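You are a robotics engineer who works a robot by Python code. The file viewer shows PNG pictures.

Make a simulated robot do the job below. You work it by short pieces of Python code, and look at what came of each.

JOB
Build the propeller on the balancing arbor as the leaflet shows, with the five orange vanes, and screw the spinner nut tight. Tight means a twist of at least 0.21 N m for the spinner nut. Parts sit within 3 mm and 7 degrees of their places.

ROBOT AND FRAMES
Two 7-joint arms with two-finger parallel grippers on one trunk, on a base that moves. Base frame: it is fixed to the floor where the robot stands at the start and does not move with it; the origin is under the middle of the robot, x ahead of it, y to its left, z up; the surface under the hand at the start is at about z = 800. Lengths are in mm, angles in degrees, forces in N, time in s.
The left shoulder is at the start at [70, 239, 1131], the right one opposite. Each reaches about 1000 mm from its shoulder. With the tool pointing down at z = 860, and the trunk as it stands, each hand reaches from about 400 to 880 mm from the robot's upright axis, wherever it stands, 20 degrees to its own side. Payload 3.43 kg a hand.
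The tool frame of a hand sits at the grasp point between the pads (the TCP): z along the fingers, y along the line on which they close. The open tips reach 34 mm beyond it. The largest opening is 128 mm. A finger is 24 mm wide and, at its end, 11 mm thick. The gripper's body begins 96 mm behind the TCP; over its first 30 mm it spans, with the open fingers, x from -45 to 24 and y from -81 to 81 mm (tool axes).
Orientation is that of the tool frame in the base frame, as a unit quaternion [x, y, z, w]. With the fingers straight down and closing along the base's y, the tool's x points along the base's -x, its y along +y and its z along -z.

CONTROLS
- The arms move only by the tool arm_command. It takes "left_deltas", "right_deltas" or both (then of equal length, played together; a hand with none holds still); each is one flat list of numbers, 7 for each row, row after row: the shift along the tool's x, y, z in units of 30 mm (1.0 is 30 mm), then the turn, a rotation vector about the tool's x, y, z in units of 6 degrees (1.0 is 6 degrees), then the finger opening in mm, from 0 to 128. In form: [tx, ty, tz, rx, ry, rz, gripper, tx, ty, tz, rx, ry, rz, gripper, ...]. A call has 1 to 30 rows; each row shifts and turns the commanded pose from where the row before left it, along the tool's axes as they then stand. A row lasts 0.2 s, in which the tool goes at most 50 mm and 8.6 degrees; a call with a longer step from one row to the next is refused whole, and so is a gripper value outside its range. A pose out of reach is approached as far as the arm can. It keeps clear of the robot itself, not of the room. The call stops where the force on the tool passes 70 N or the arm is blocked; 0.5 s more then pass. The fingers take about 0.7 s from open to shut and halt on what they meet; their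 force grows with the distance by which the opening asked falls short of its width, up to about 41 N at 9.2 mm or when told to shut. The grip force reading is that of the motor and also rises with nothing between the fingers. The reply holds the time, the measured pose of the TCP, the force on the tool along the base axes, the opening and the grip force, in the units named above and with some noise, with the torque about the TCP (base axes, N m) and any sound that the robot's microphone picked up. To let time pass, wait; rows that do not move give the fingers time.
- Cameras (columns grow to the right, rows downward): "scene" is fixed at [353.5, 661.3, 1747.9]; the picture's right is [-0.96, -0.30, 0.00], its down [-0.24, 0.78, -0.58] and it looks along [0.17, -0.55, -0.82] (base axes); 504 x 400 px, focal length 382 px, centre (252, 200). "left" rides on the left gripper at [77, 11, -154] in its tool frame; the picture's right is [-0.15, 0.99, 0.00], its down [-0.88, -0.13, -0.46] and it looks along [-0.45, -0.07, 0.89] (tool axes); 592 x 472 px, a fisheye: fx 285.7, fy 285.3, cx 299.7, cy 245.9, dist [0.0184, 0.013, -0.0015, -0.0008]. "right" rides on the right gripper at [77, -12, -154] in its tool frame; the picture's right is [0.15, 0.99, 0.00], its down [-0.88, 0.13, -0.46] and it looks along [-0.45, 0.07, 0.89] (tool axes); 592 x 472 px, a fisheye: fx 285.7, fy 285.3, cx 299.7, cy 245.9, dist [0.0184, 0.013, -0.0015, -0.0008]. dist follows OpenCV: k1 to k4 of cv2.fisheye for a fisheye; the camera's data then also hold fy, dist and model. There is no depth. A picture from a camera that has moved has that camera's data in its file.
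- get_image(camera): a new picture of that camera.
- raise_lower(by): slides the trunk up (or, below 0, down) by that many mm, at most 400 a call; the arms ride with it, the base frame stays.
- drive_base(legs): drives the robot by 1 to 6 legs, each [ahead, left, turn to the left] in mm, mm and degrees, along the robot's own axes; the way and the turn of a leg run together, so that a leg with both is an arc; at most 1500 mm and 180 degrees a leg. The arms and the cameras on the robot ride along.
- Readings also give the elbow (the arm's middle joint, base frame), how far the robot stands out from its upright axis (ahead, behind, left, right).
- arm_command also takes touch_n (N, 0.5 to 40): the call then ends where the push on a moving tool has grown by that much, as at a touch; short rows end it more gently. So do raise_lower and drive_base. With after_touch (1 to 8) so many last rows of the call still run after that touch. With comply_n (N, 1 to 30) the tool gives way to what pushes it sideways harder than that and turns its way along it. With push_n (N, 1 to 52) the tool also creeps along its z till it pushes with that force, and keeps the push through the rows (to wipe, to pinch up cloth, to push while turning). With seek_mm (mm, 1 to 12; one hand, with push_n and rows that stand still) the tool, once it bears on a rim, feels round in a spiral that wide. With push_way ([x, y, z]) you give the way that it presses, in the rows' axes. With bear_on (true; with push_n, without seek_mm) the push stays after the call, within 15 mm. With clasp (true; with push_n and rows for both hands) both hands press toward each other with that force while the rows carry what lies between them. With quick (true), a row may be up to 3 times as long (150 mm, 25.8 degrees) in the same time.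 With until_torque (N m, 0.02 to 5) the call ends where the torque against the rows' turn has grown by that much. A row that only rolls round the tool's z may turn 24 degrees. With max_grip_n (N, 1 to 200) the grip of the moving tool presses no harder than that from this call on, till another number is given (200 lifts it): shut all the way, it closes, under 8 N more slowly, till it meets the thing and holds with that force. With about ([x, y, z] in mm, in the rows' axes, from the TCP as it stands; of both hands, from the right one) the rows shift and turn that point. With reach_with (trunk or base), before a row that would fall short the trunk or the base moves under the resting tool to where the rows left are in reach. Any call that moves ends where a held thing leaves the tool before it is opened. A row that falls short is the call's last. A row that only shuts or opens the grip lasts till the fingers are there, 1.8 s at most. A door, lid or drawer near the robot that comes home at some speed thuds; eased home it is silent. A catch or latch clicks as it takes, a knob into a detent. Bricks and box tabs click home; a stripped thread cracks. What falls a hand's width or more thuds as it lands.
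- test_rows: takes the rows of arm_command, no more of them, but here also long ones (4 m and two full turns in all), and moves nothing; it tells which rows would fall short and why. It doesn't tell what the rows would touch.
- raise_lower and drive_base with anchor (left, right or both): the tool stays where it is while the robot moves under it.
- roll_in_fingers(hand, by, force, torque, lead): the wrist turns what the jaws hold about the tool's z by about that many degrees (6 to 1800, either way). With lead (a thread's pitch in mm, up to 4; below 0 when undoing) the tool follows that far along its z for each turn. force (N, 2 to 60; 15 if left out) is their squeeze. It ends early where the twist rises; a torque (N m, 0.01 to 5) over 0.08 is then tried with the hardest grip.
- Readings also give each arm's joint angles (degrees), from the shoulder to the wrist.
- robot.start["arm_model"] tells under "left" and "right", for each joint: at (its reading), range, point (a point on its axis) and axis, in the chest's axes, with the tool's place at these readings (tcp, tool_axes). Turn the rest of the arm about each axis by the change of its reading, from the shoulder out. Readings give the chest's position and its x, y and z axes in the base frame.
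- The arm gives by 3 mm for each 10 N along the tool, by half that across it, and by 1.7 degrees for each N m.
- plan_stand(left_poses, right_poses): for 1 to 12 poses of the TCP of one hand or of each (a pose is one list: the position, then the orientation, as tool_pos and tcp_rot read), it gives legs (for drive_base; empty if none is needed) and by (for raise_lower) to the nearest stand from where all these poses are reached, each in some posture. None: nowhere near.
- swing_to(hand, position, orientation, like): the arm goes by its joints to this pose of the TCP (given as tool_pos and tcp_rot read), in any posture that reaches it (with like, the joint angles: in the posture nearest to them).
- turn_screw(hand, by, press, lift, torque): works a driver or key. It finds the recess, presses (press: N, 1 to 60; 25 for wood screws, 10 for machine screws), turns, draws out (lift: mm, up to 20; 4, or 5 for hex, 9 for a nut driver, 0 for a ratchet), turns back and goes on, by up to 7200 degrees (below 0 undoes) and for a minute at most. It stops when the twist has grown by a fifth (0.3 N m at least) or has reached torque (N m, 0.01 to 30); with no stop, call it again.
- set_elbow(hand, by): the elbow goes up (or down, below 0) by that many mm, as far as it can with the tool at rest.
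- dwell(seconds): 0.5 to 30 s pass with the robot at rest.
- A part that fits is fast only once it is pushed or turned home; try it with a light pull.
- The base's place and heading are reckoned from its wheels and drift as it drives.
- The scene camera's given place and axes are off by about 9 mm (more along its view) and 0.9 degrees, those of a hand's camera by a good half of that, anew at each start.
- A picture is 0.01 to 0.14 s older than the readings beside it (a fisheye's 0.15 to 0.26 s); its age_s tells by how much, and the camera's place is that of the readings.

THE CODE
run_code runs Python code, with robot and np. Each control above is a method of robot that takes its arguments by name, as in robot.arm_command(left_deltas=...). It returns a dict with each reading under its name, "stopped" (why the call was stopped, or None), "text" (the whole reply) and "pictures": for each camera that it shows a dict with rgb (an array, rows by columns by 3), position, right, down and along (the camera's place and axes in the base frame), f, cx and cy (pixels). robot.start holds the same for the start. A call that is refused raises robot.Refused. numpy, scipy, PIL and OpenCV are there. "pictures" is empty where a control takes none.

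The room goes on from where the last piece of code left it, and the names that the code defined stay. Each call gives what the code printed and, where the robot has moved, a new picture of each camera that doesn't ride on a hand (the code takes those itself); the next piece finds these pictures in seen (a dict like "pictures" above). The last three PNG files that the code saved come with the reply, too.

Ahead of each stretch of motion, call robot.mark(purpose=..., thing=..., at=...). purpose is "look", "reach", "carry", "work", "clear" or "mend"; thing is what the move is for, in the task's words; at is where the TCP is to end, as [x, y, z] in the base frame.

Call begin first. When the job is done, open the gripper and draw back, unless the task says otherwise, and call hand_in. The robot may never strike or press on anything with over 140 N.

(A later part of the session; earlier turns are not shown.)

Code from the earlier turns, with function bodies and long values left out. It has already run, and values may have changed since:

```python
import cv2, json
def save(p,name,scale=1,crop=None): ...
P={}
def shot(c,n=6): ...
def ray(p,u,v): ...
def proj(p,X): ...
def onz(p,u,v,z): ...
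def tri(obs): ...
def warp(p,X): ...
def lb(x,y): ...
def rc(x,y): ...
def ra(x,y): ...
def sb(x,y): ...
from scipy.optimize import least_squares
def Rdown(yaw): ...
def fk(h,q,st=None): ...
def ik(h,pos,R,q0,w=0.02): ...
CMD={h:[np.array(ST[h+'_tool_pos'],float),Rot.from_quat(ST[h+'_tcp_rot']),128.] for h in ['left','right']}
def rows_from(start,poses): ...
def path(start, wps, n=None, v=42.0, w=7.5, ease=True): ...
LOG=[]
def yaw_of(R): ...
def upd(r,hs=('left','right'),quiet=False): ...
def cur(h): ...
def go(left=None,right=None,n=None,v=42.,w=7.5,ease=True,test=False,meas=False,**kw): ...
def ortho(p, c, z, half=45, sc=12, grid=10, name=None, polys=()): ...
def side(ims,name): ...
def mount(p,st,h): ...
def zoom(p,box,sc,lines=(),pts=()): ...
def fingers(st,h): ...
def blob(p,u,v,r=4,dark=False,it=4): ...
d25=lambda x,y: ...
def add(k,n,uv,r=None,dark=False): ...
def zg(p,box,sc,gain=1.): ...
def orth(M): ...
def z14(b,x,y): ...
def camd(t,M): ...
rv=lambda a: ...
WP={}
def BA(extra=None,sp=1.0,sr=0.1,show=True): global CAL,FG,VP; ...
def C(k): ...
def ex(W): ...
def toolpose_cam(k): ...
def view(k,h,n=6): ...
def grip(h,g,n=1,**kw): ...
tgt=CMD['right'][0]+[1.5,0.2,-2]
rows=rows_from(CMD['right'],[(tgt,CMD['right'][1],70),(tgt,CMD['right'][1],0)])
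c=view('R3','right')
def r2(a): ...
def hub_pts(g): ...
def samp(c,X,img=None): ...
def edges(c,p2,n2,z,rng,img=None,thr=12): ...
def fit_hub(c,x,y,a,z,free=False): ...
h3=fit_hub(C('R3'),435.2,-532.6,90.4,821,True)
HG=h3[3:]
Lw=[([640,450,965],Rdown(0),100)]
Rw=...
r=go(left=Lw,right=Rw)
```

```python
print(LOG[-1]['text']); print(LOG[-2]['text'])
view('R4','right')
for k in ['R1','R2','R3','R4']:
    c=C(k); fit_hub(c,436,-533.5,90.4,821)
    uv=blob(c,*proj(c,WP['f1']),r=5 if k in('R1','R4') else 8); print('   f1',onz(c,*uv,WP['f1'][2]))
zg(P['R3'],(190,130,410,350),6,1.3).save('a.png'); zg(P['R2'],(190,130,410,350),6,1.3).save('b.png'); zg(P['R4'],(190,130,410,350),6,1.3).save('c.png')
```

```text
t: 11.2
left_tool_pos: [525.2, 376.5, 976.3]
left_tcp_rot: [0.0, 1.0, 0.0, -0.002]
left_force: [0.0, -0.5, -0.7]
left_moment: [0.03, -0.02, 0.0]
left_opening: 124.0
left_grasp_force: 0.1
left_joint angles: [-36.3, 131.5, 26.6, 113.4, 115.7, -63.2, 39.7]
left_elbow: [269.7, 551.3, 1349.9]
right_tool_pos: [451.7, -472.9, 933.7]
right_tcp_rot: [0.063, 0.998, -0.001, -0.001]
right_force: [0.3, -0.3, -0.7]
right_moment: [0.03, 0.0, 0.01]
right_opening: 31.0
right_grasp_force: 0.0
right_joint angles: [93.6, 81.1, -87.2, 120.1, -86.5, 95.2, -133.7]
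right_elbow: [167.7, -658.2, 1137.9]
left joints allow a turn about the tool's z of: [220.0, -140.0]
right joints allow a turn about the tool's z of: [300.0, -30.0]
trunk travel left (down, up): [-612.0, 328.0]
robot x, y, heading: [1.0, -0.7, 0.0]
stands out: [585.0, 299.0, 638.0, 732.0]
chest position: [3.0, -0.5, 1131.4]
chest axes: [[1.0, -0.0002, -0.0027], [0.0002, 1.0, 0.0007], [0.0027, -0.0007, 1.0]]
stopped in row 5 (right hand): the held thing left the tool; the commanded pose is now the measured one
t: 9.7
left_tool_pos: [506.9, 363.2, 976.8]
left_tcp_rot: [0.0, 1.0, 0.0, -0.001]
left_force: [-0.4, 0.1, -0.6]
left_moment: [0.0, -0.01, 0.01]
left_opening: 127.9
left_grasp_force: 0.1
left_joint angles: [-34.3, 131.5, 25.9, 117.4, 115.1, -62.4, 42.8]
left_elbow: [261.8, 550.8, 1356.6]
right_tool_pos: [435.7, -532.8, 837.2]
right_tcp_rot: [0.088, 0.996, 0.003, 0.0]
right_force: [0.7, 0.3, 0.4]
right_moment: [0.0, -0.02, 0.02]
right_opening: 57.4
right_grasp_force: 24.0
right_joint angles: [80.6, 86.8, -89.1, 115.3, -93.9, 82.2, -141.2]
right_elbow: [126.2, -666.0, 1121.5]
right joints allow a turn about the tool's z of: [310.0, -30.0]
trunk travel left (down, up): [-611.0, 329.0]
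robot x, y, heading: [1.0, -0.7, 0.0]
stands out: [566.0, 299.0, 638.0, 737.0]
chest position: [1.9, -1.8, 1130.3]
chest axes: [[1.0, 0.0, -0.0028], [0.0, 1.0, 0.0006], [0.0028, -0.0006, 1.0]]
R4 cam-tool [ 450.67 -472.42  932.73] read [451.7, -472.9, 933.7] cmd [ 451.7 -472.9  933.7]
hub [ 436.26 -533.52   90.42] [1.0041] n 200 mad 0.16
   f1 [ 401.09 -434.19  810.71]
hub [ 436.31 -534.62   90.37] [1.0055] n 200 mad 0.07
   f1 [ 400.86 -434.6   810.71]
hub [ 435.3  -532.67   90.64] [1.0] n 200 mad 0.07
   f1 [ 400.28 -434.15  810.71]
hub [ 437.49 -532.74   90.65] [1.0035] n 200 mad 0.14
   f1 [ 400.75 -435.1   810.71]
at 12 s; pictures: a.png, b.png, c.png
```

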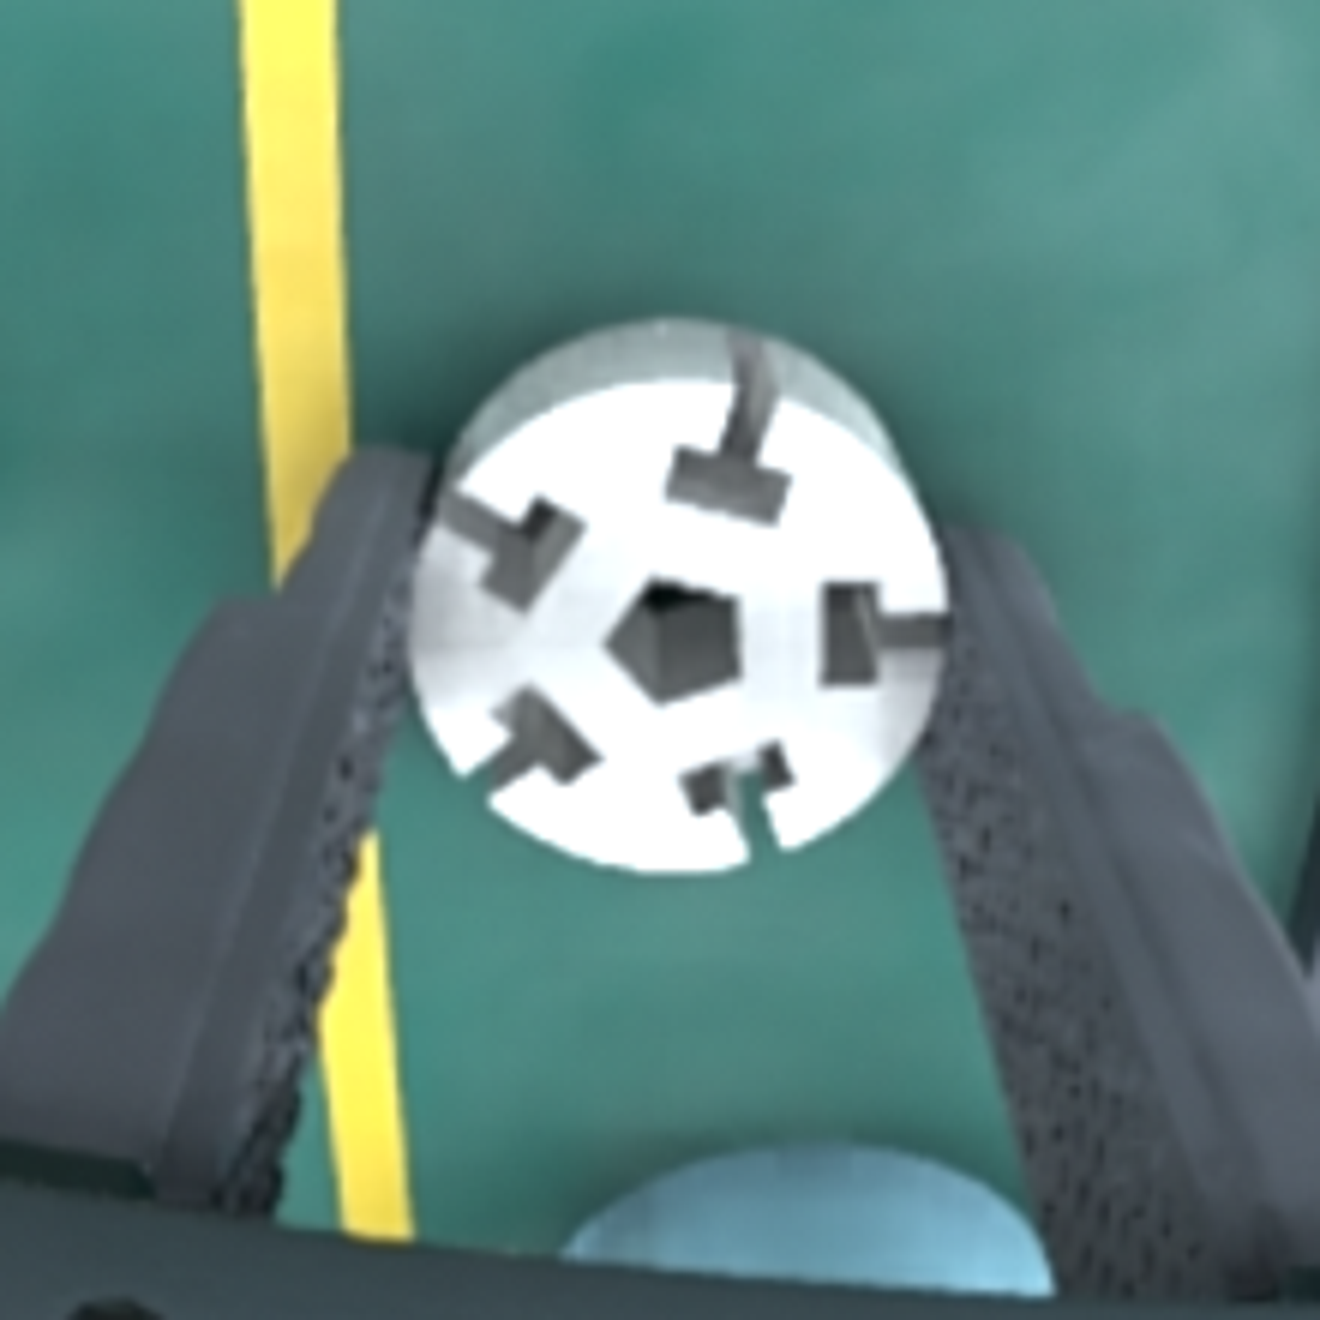

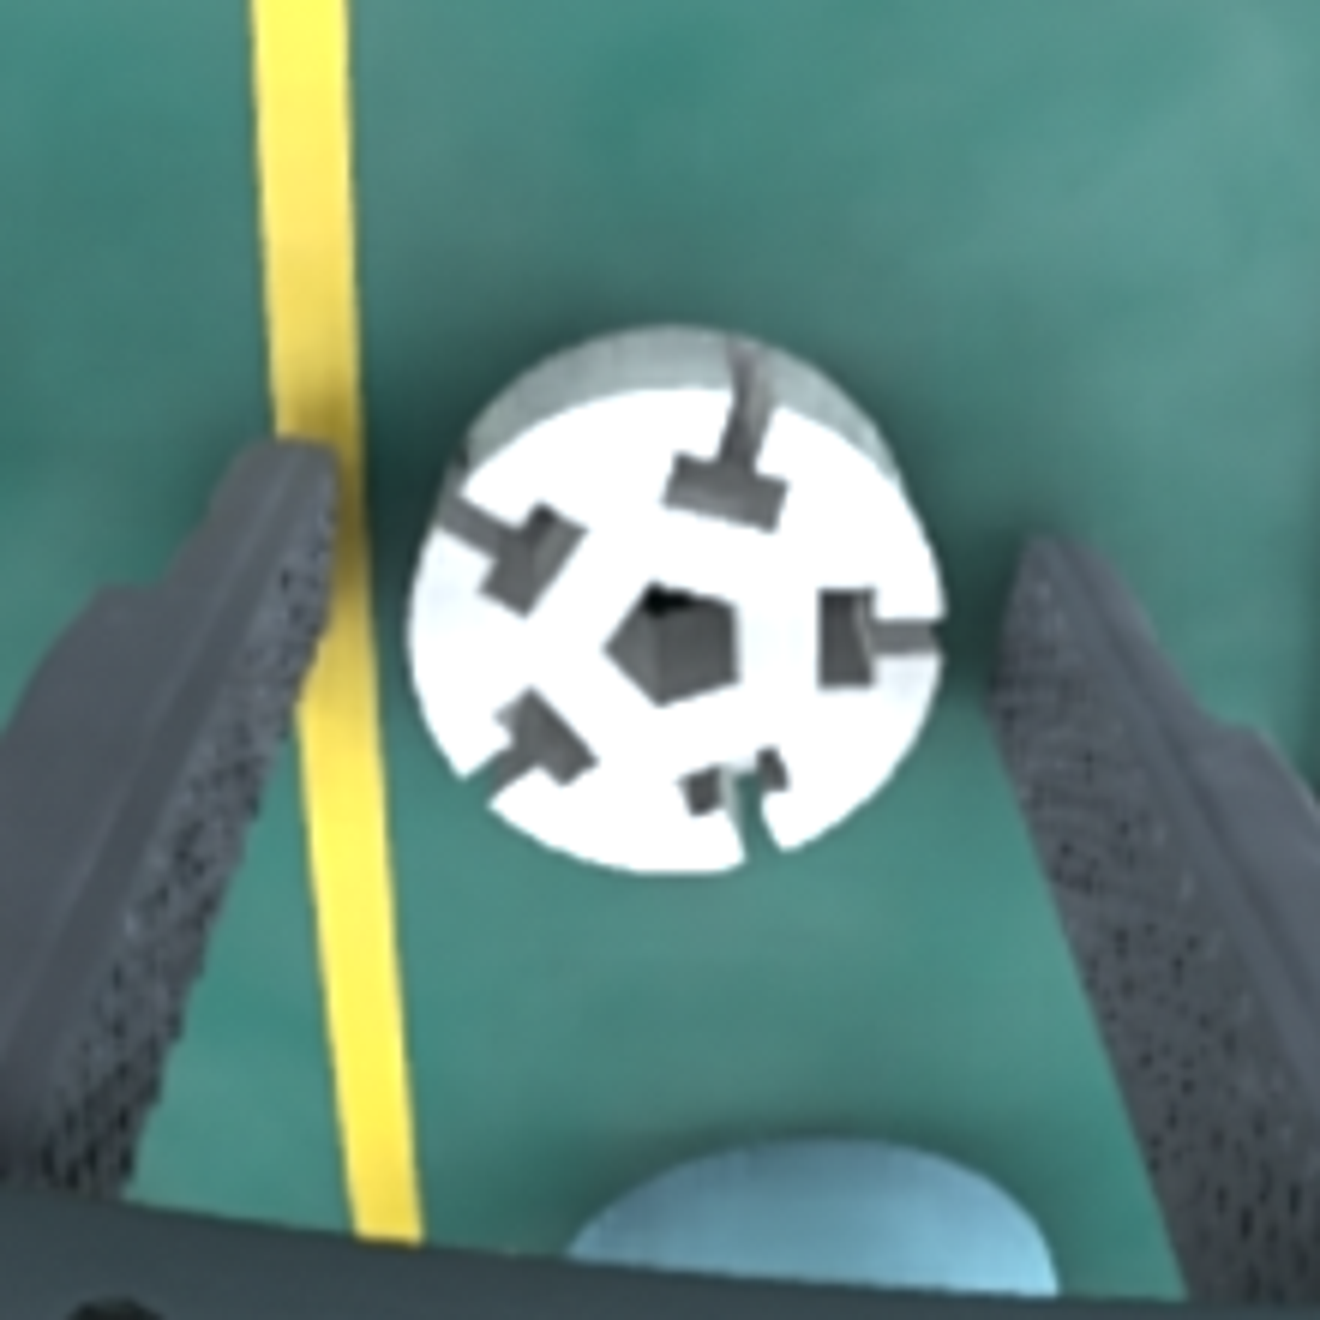

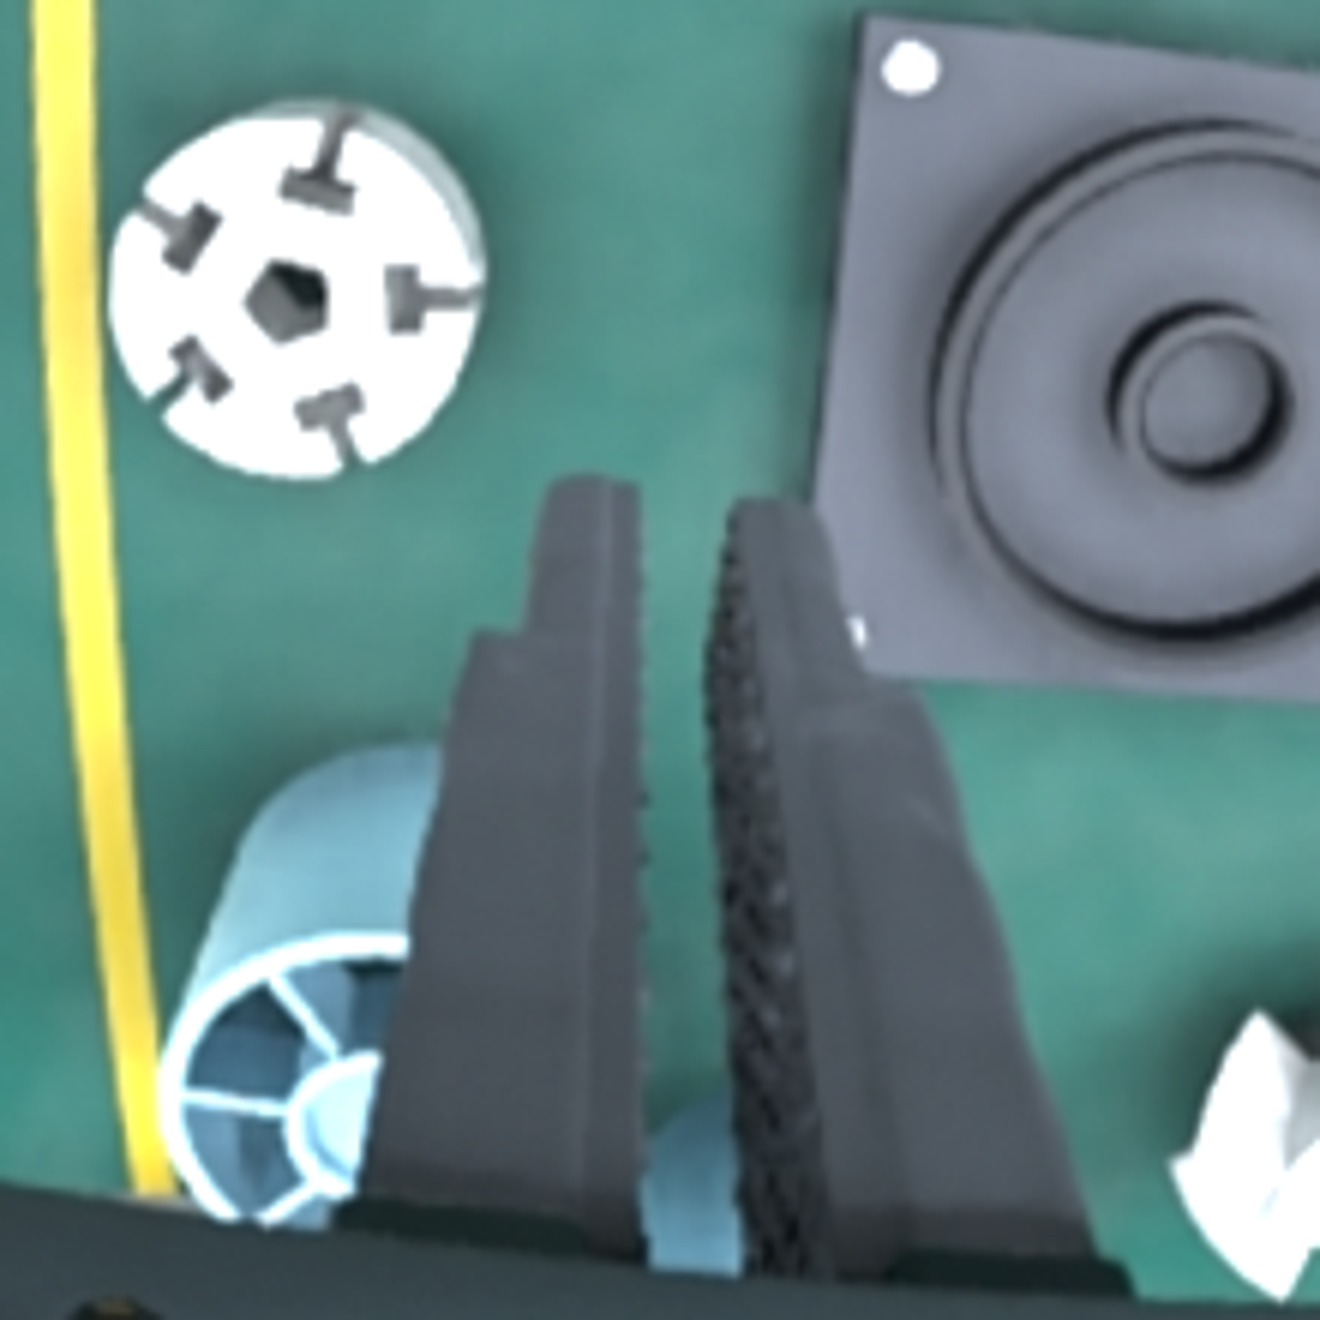

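```python
robot.mark(purpose='mend',thing='hub',at=[437.7,-532,834])
CMD['right'][2]=60
r=go(right=[([440,-525,890],Rdown(-1),84),([438,-532,841],Rdown(0.6),80)],v=30,max_grip_n=200)
c=view('R5','right'); h5=fit_hub(c,437.5,-532.5,90.6,821); print(toolpose_cam('R5')[0])
ortho(c,(437,-532),821,half=55,sc=10,name='a.png')
```

```text
t 13.9 stopped: None {"right joints allow a turn about the tool's z of": [320.0, -20.0]}
  right [436.9, -530.4, 840.9] yaw 0.69 zax [-0.11 -0.  ] F [-0.1, 0.3, -0.1] M [0.05, -0.02, -0.01] open 80.6 gf 0.1 
    q [83.4, 86.5, -91.6, 115.7, -93.9, 82.8, -151.2]
R5 cam-tool [ 436.86 -530.34  841.35] read [436.9, -530.4, 840.9] cmd [ 438. -532.  841.]
hub [ 437.92 -531.95   90.56] [1.0018] n 200 mad 0.08
[ 436.88 -530.37  841.13]
at 14 s; pictures: scene, a.png
```

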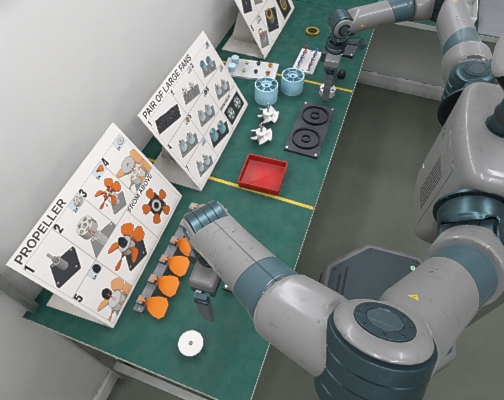

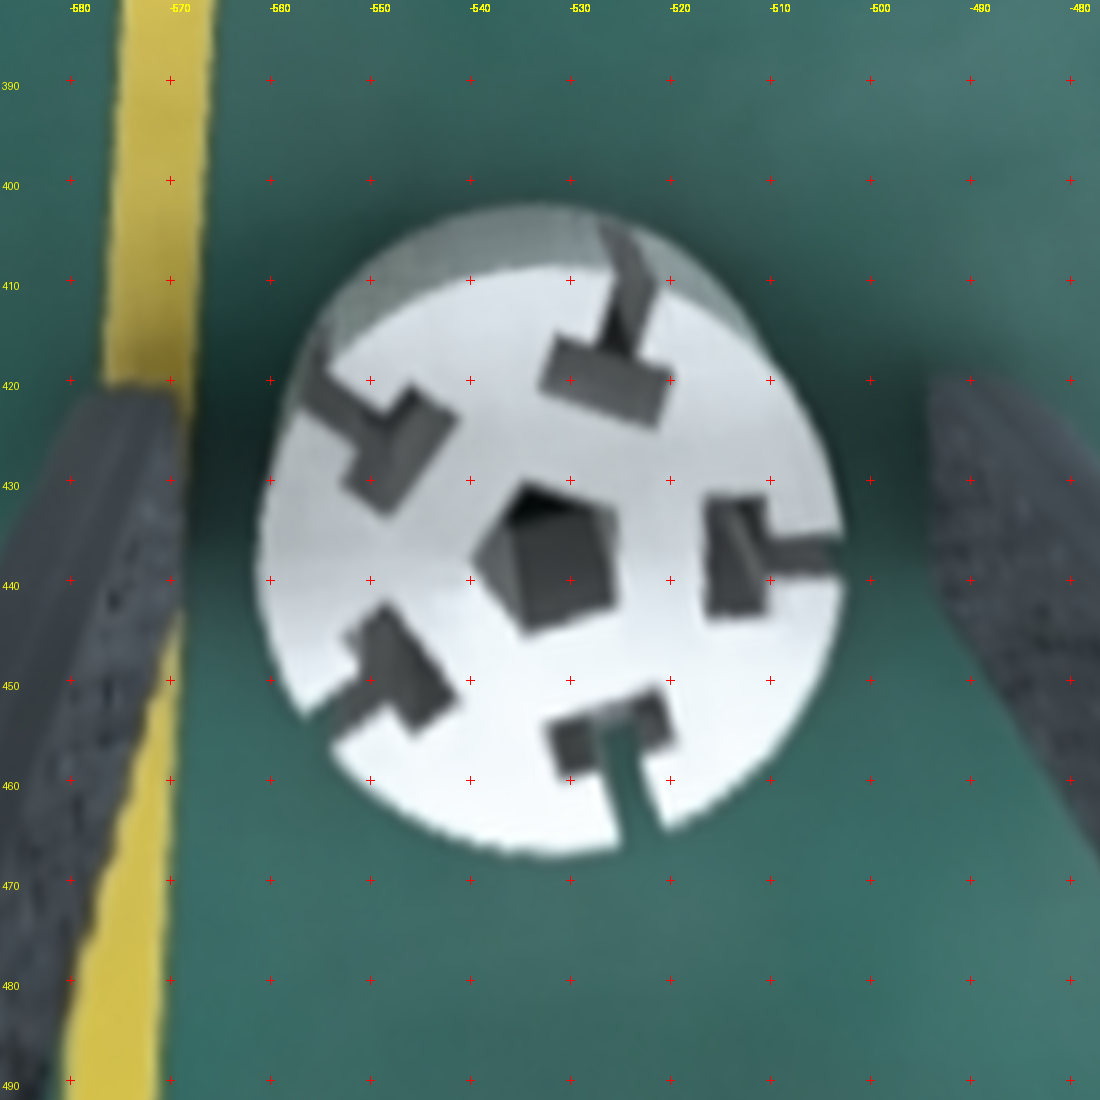

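```python
r=go(right=[(CMD['right'][0]+[1.0,-1.4,-8.5],Rdown(0.6),72)],n=3,ease=False,touch_n=5)
if not r['stopped']:
    grip('right',0,2)
    r=go(right=[(CMD['right'][0]+[0,0,14],Rdown(0.6),0)],n=4,ease=False)
    r=robot.dwell(seconds=0.5);upd(r,['right'])
c=view('R6','right'); t6=toolpose_cam('R6')[0]; print(t6); h6=fit_hub(c,t6[0],t6[1],90.6,t6[2]-12)
zg(P['R6'],(190,130,410,350),5,1.1).save('a.png')
```

```text
t 15.5 stopped: stopped in row 3 (right hand): the force on the tool changed by as much as was asked; the commanded pose now lies on the row's line, as far along as the tool got {"right joints allow a turn about the tool's z of": [320.0, -20.0], 'stopped in row 3 (right hand)': "the force on the tool changed by as much as was asked; the commanded pose now lies on the row's line, as far along as the tool got"}
  right [438.2, -532.7, 833.4] yaw 0.57 zax [-0.11 -0.  ] F [0.3, 0.5, -0.2] M [0.0, 0.0, -0.01] open 71.1 gf 0.1 
    q [82.5, 86.5, -91.9, 115.3, -94.5, 81.6, -151.5]
R6 cam-tool [ 437.16 -532.33  833.99] read [438.2, -532.7, 833.4] cmd [ 438.2 -532.7  833.4]
[ 437.68 -532.52  833.7 ]
hub [ 437.59 -532.39   90.59] [0.9965] n 200 mad 0.07
at 16 s; pictures: scene, a.png
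```

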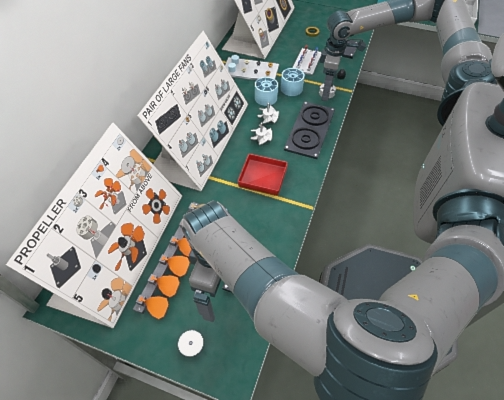

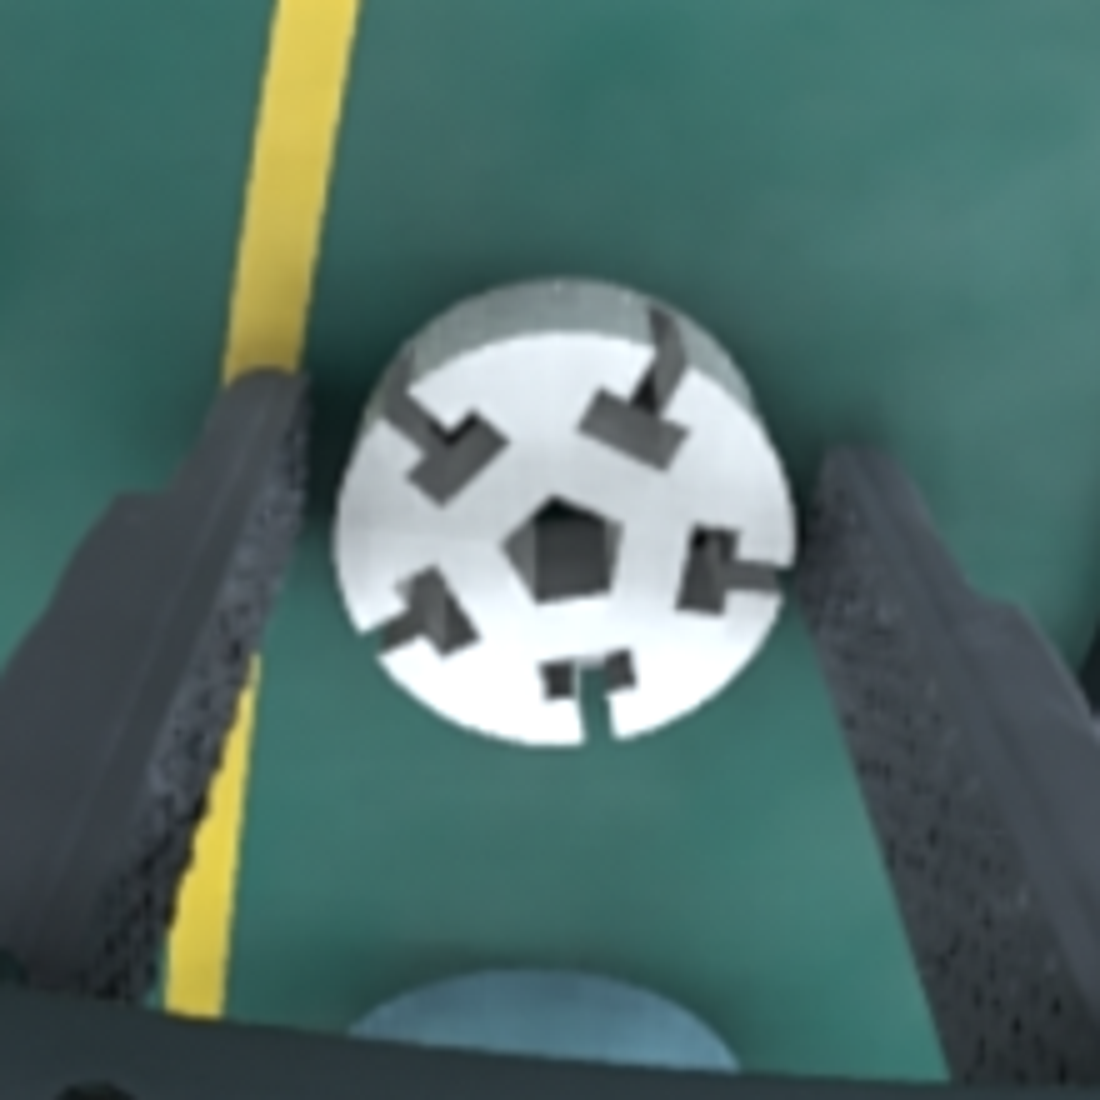

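```python
tgt=CMD['right'][0]+[0,0,1.2]
rows=rows_from(CMD['right'],[(tgt,CMD['right'][1],64),(tgt,CMD['right'][1],0),(tgt,CMD['right'][1],0)])
r=robot.arm_command(right_deltas=rows); CMD['right']=[tgt,CMD['right'][1],0]; upd(r,['right'])
r=go(right=[(CMD['right'][0]+[0,0,14],CMD['right'][1],0)],n=4,ease=False)
c=view('R6','right'); t6=toolpose_cam('R6')[0]; print(t6); h6=fit_hub(c,t6[0],t6[1],90.6,t6[2]-13)
zg(P['R6'],(190,130,410,350),5,1.1).save('a.png')
```

```text
t 16.6 stopped: None {'left_mean force': [0.18, 0.08, 0.44], 'right_mean force': [0.36, -0.14, 0.26], "right joints allow a turn about the tool's z of": [320.0, -20.0]}
  right [437.9, -531.9, 834.5] yaw 0.57 zax [-0.23  0.11] F [0.6, -0.2, 0.8] M [-0.01, -0.04, -0.03] open 56.9 gf 40.8 
    q [82.5, 86.4, -91.7, 115.1, -94.4, 81.8, -151.6]
t 17.8 stopped: None {"right joints allow a turn about the tool's z of": [320.0, -20.0]}
  right [438.3, -533.1, 850.3] yaw 0.46 zax [-0.23  0.11] F [-0.5, -0.7, -0.3] M [0.03, 0.0, -0.04] open 56.9 gf 41.6 
    q [83.5, 86.6, -90.3, 115.2, -93.2, 84.0, -151.8]
R6 cam-tool [ 436.55 -533.85  850.68] read [438.3, -533.1, 850.3] cmd [ 438.2 -532.7  848.6]
[ 437.43 -533.47  850.49]
hub [ 437.18 -533.18   90.47] [0.9973] n 200 mad 0.07
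at 18 s; pictures: scene, a.png
```

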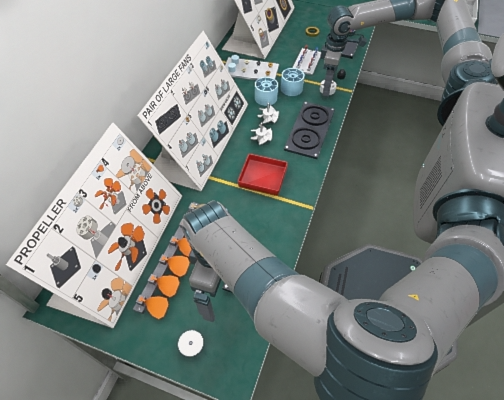

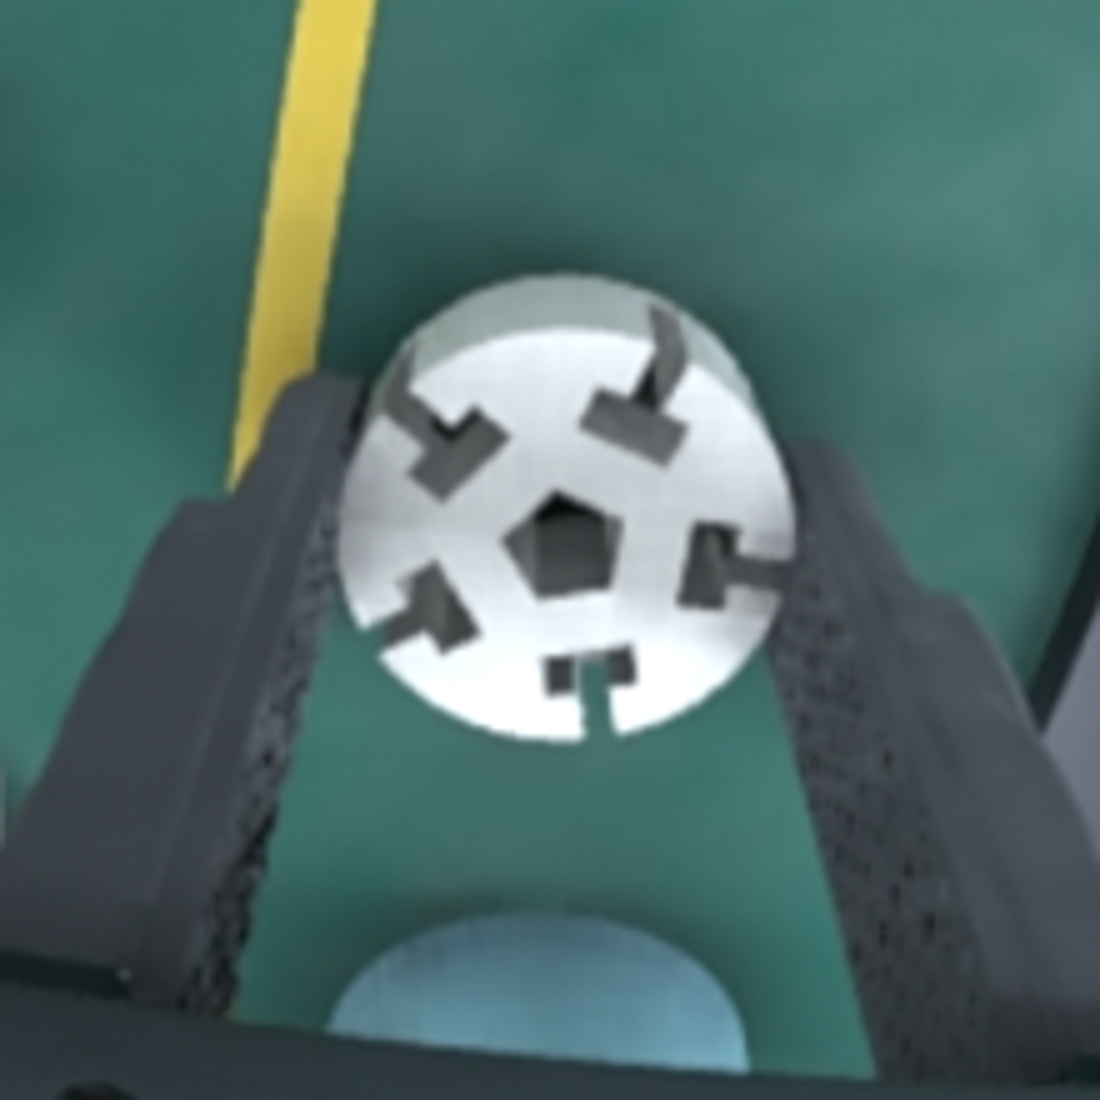

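```python
Lw=[([640,450,965],Rdown(0),100)]
Rw=[([442,-520,890],Rdown(1),0),([470,-380,960],Rdown(6),0),([505,120,975],Rdown(27),0),([502.5,280,952],Rdown(33.3),0)]
t=go(left=Lw,right=Rw,test=True)
if 'short' not in t:
    robot.mark(purpose='carry',thing='hub',at=[501,281,952])
    r=go(left=Lw,right=Rw)
    view('R7','right');view('L3','left')
    save(P['R7'],'a.png',2.5);save(P['L3'],'b.png',2.5)
```

```text
23 rows: every row is in reach
t 23.9 stopped: None {"left joints allow a turn about the tool's z of": [190.0, -160.0], "right joints allow a turn about the tool's z of": [300.0, -40.0]}
  left [641.4, 451.0, 964.5] yaw 0.11 zax [0. 0.] F [0.7, -0.1, -0.7] M [-0.03, 0.01, -0.01] open 100.1 gf 0.1 
    q [-49.5, 135.0, 31.3, 85.9, 121.5, -67.7, 20.1]
  right [502.0, 278.7, 953.3] yaw 33.46 zax [ 0.18 -0.19] F [-0.1, -0.3, -0.3] M [0.01, 0.01, -0.04] open 56.9 gf 41.6 
    q [95.3, -20.7, -86.4, 67.8, -86.4, 93.5, -124.7]
R7 cam-tool [502.16 278.71 952.21] read [502.0, 278.7, 953.3] cmd [502.5 280.  952. ]
L3 cam-tool [641.25 450.27 963.07] read [641.4, 451.0, 964.5] cmd [640. 450. 965.]
at 24 s; pictures: scene, a.png, b.png
```

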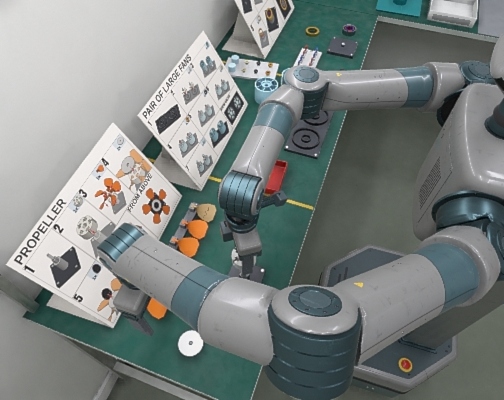

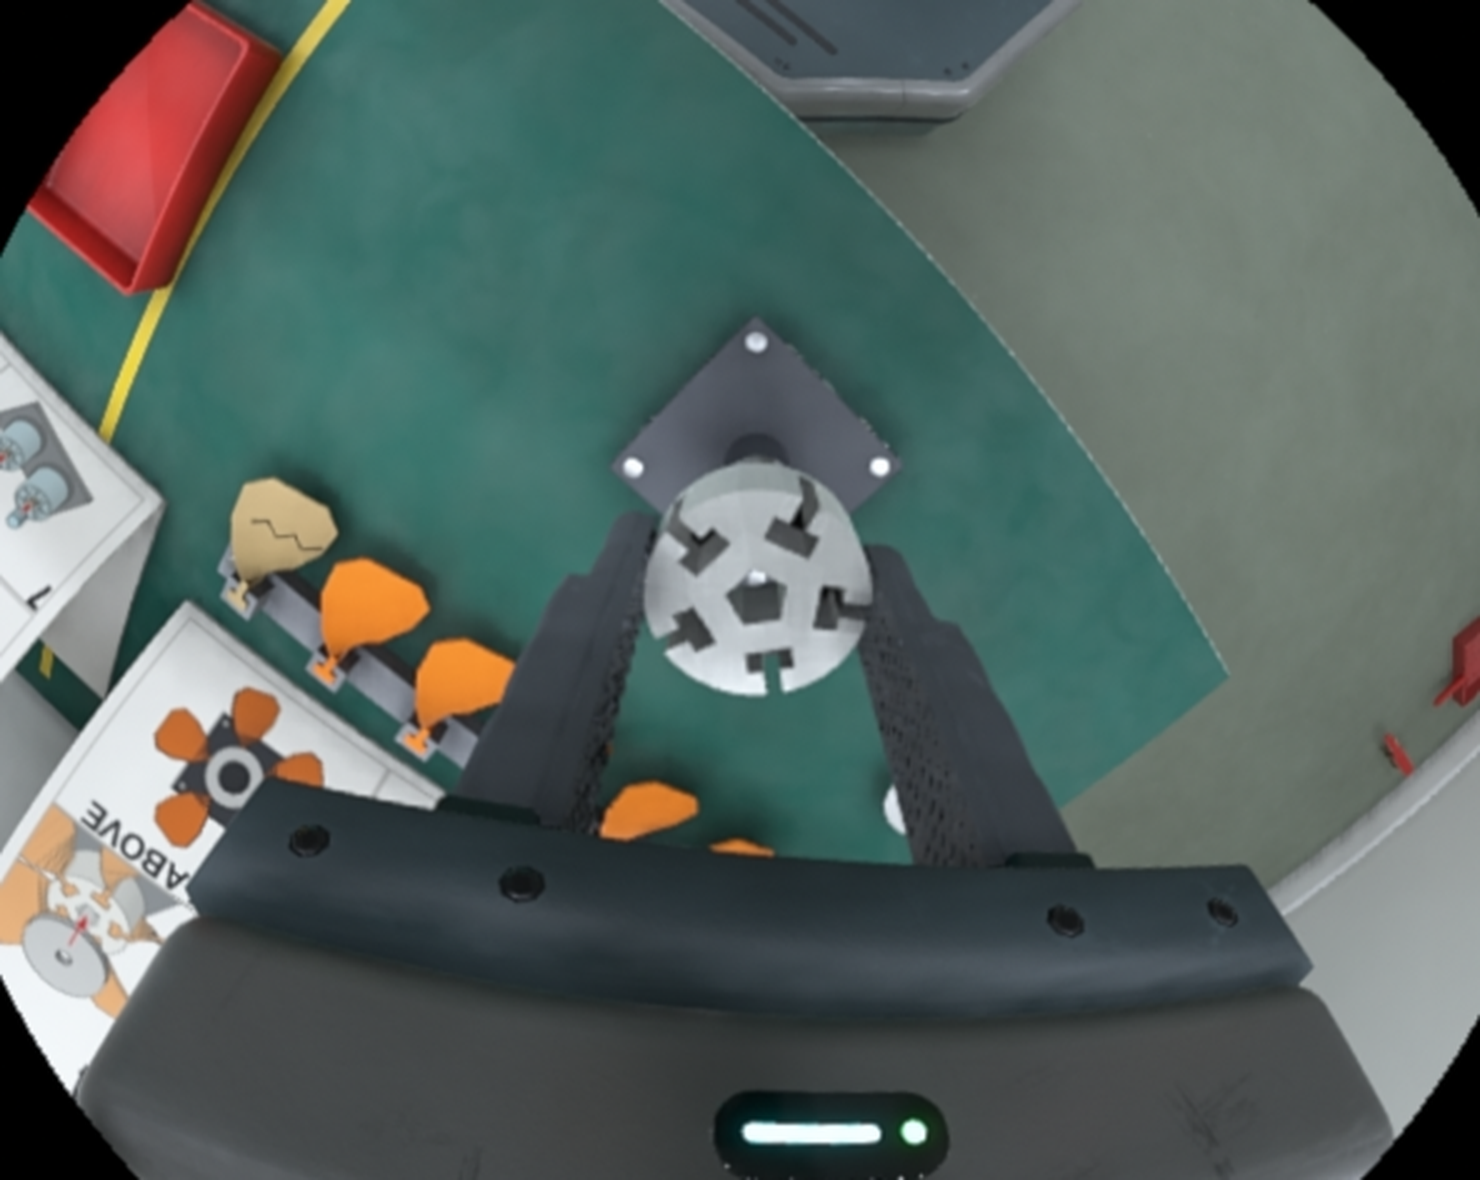

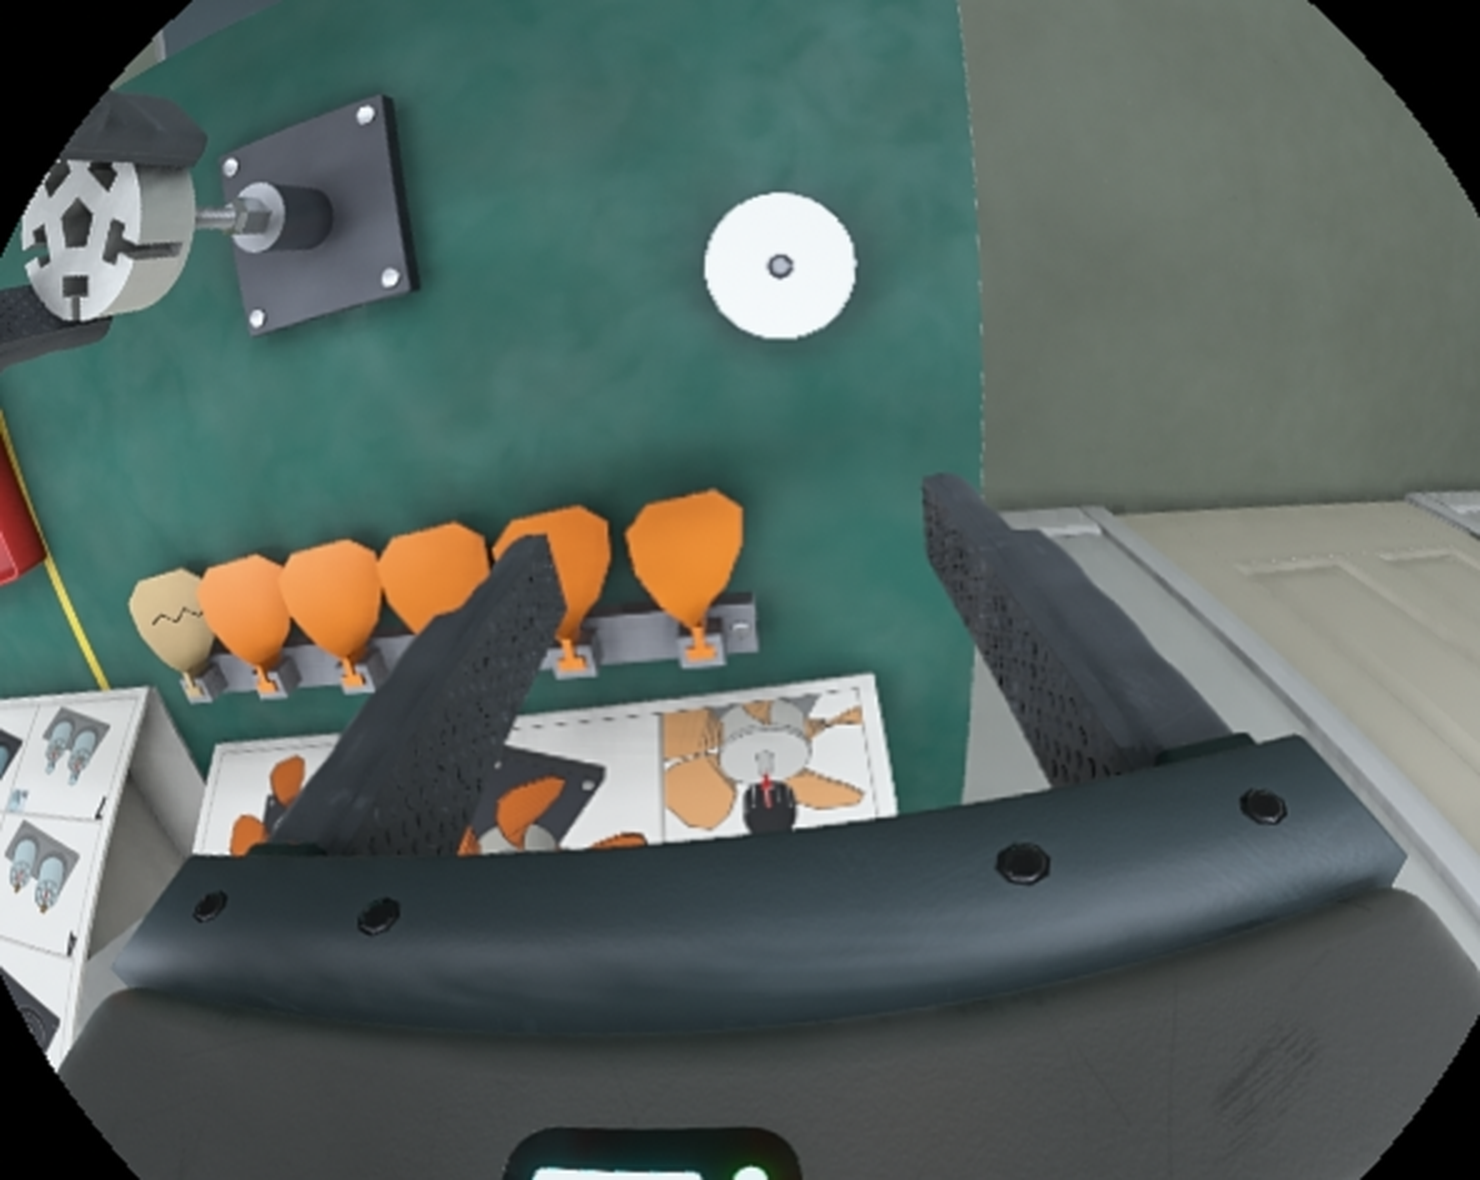

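```python
for n,xy in {'b1':(756,342),'b2':(879,467),'b4':(633,467)}.items(): add('R7',n,d25(*xy),6)
add('R7','corner',d25(1229,675))
for n,xy in {'b1':(231,166),'b2':(365,114),'b3':(390,277),'b4':(257,318)}.items(): add('L3',n,d25(*xy),5.5)
add('L3','disc',d25(780.5,265.5),7,True)
for n,xy in {'b1':(429,356),'b2':(587,326),'b3':(613,488),'b4':(463,509)}.items(): add('L2',n,d25(*xy),5.5)
add('L2','tip',d25(453,471),5); add('L2','corner',d25(1127,131)); add('L2','tape1',d25(67,334)); add('L2','led',d25(236,11),4)
for n,xy in {'f1':(854,352),'f2':(1323,437),'f3':(1262,621)}.items(): add('R4',n,d25(*xy),6 if n=='f1' else 4.5)
ex0=ex
def ex(W): return np.r_[ex0(W),(W['corner'][2]-799.7)/.7]
BA(ex)
t7=VP['R7'][0]
h7=fit_hub(C('R7'),t7[0],t7[1],123.3,t7[2]-11.5)
def arbor_lines(ang=87.15,ap=6.1):
    c=np.mean([WP['b%d'%i] for i in (1,2,3,4)],0)[:2]; z0=WP['shoulder'][2]
    V=[c+r2(ang+72*i)@[ap/np.cos(np.radians(36)),0] for i in range(6)]
    return [[np.r_[v,z] for v in V] for z in (z0,z0+14)]+[[np.r_[v,z0],np.r_[v,z0+14]] for v in V]
side([zoom(C('L3'),(75,65,125,110),15,arbor_lines()),zoom(C('L3'),(75,65,125,110),15)],'a.png')
side([zoom(C('L2'),(170,155,220,200),15,arbor_lines()),zoom(C('L2'),(170,155,220,200),15)],'b.png')
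```

```text
L [-7.99  2.14 10.47 -0.37  0.04  0.39] [0.65 0.35 1.08 0.14 0.09 0.07]
R [ 2.87 -2.7   3.17 -0.58  0.35  0.46] [0.73 0.35 1.13 0.15 0.09 0.06]
geom [  11.62    0.56   23.1  -104.45   53.04   29.05]
L1 tool [507.17 364.31 976.81] -cam [ 0.17 -0.22  0.2 ] -read [ 0.27  1.11 -0.09]
L2 tool [525.82 376.07 975.1 ] -cam [-0.18 -0.64  0.06] -read [ 0.62 -0.43 -1.2 ]
L3 tool [640.81 450.43 963.36] -cam [-0.51 -0.21 -0.43] -read [-0.59 -0.57 -1.14]
R1 tool [ 435.3  -542.73  933.13] -cam [ 0.34 -0.51  0.03] -read [ 1.   -0.53  0.23]
R4 tool [ 451.26 -472.14  933.02] -cam [ 0.07  0.51 -0.19] -read [-0.44  0.76 -0.68]
R7 tool [502.3  279.03 953.34] -cam [0.22 0.33 0.58] -read [0.3  0.33 0.04]
left0 tool [ 456.14  376.59 1130.41] -cam [-0.14  0.45  0.45] -read [-0.76  0.09  0.21]
right0 tool [ 441.2   -15.36 1145.77] -cam [ 0.01  0.28 -0.08] -read [-0.3  -0.16 -0.23]
prior [-2.   0.5  2.1 -0.9  0.1  1.   0.7 -0.7  0.6 -1.5  0.9  1.1 -0.8  0.8]
pL1 [ 0.2 -0.2  0.2 -0.1  0.  -0.1]
L1 [ 0.3 -0.4  0.1 -0.2 -0.3  0.3  0.1  0.2 -0.2  0.3 -0.1 -0.4 -0.2 -0.2 -0.   0.1]
pL2 [-0.2 -0.6  0.1  0.  -0.   0.2]
L2 [ 0.3 -0.  -0.4 -0.2  0.1  0.1  0.4  0.1 -0.4 -0.  -0.1  0.   0.1  0.1 -0.  -0. ]
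pL3 [-0.5 -0.2 -0.4 -0.1  0.1 -0.1]
L3 [-0.6  0.6  0.5  0.4  0.3 -0.6 -0.1 -0.7 -0.2  0.1]
pR1 [ 0.3 -0.5  0.   0.1 -0.1 -0.4]
R1 [-0.2 -0.1  0.2  0.1 -0.1  0.2  0.  -0.1  0.   0.2]
pR4 [ 0.1  0.5 -0.2 -0.  -0.1  0. ]
R4 [ 0.2  0.  -0.3 -0.   0.2  0. ]
pR7 [ 0.2  0.3  0.6  0.2 -0.   0. ]
R7 [ 0.2 -0.3 -0.1  0.1 -0.2  0.3  0.4  0.1]
pleft0 [-0.1  0.4  0.4  0.2 -0.2 -0.5]
left0 [ 0.3 -0.2  0.4 -0.4  0.3  0.4 -0.5  0.2 -0.3 -0.4 -0.1 -0.1  0.4  0.4  0.1  0.  -0.3 -0.  -0.2  0.5 -0.4  0.4  0.1 -0.1]
pright0 [ 0.   0.3 -0.1  0.1  0.   0.1]
right0 [ 0.   0.8 -0.3  0.3 -0.1  0.   0.1  0.4  0.1 -0.5 -0.3 -0.4  0.1 -0.7 -0.1  0.1  0.1 -0.2  0.1 -0.1 -0.  -0.  -0.   0.2  0.2 -0.1 -0.1 -0.4  1.1  0.6]
F0 [ 0.5  0.1  0.5 -0.1 -0.2 -0.4 -0.2  0.4]
F1 [ 1.1 -0.2 -0.4  0.3 -0.2 -0.3 -0.3  0.3]
F2 [-0.5  0.6 -0.7 -0.7  0.2 -0.2  1.1  0. ]
Sleft [-0.1  0.4 -0.3  0.3  0.2 -0.3 -0.3 -0.1]
Sright [-0.4  0.1  0.3 -0.1 -0.4 -0.1 -0.1 -0.2]
ex [-0.   0.2 -0.  -0.2  0.5  0.4 -0.1  0.5  0.   0.1 -0.1  0.  -0.  -0.   0.1 -0.4]
b1 [462.78 245.67 812.94]
b2 [466.52 319.41 812.99]
b3 [539.96 315.57 812.94]
b4 [536.26 241.61 812.91]
corner [401.94 571.   799.4 ]
disc [571.25 476.43 818.81]
f1 [ 400.18 -434.6   812.41]
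f2 [ 412.29 -200.99  812.43]
f3 [ 511.29 -206.4   812.37]
f4 [ 499.14 -439.46  812.41]
hub [ 435.17 -533.89  822.76]
led [ -79.57 -199.66  262.79]
shoulder [501.36 280.71 849.46]
tape1 [376.55   0.69 799.36]
tape2 [ 346.89 -571.8   799.37]
tip [501.54 280.69 893.6 ]
hub [501.61 278.63 123.46] [0.9968] n 198 mad 0.07
at 24 s; pictures: a.png, b.png
```

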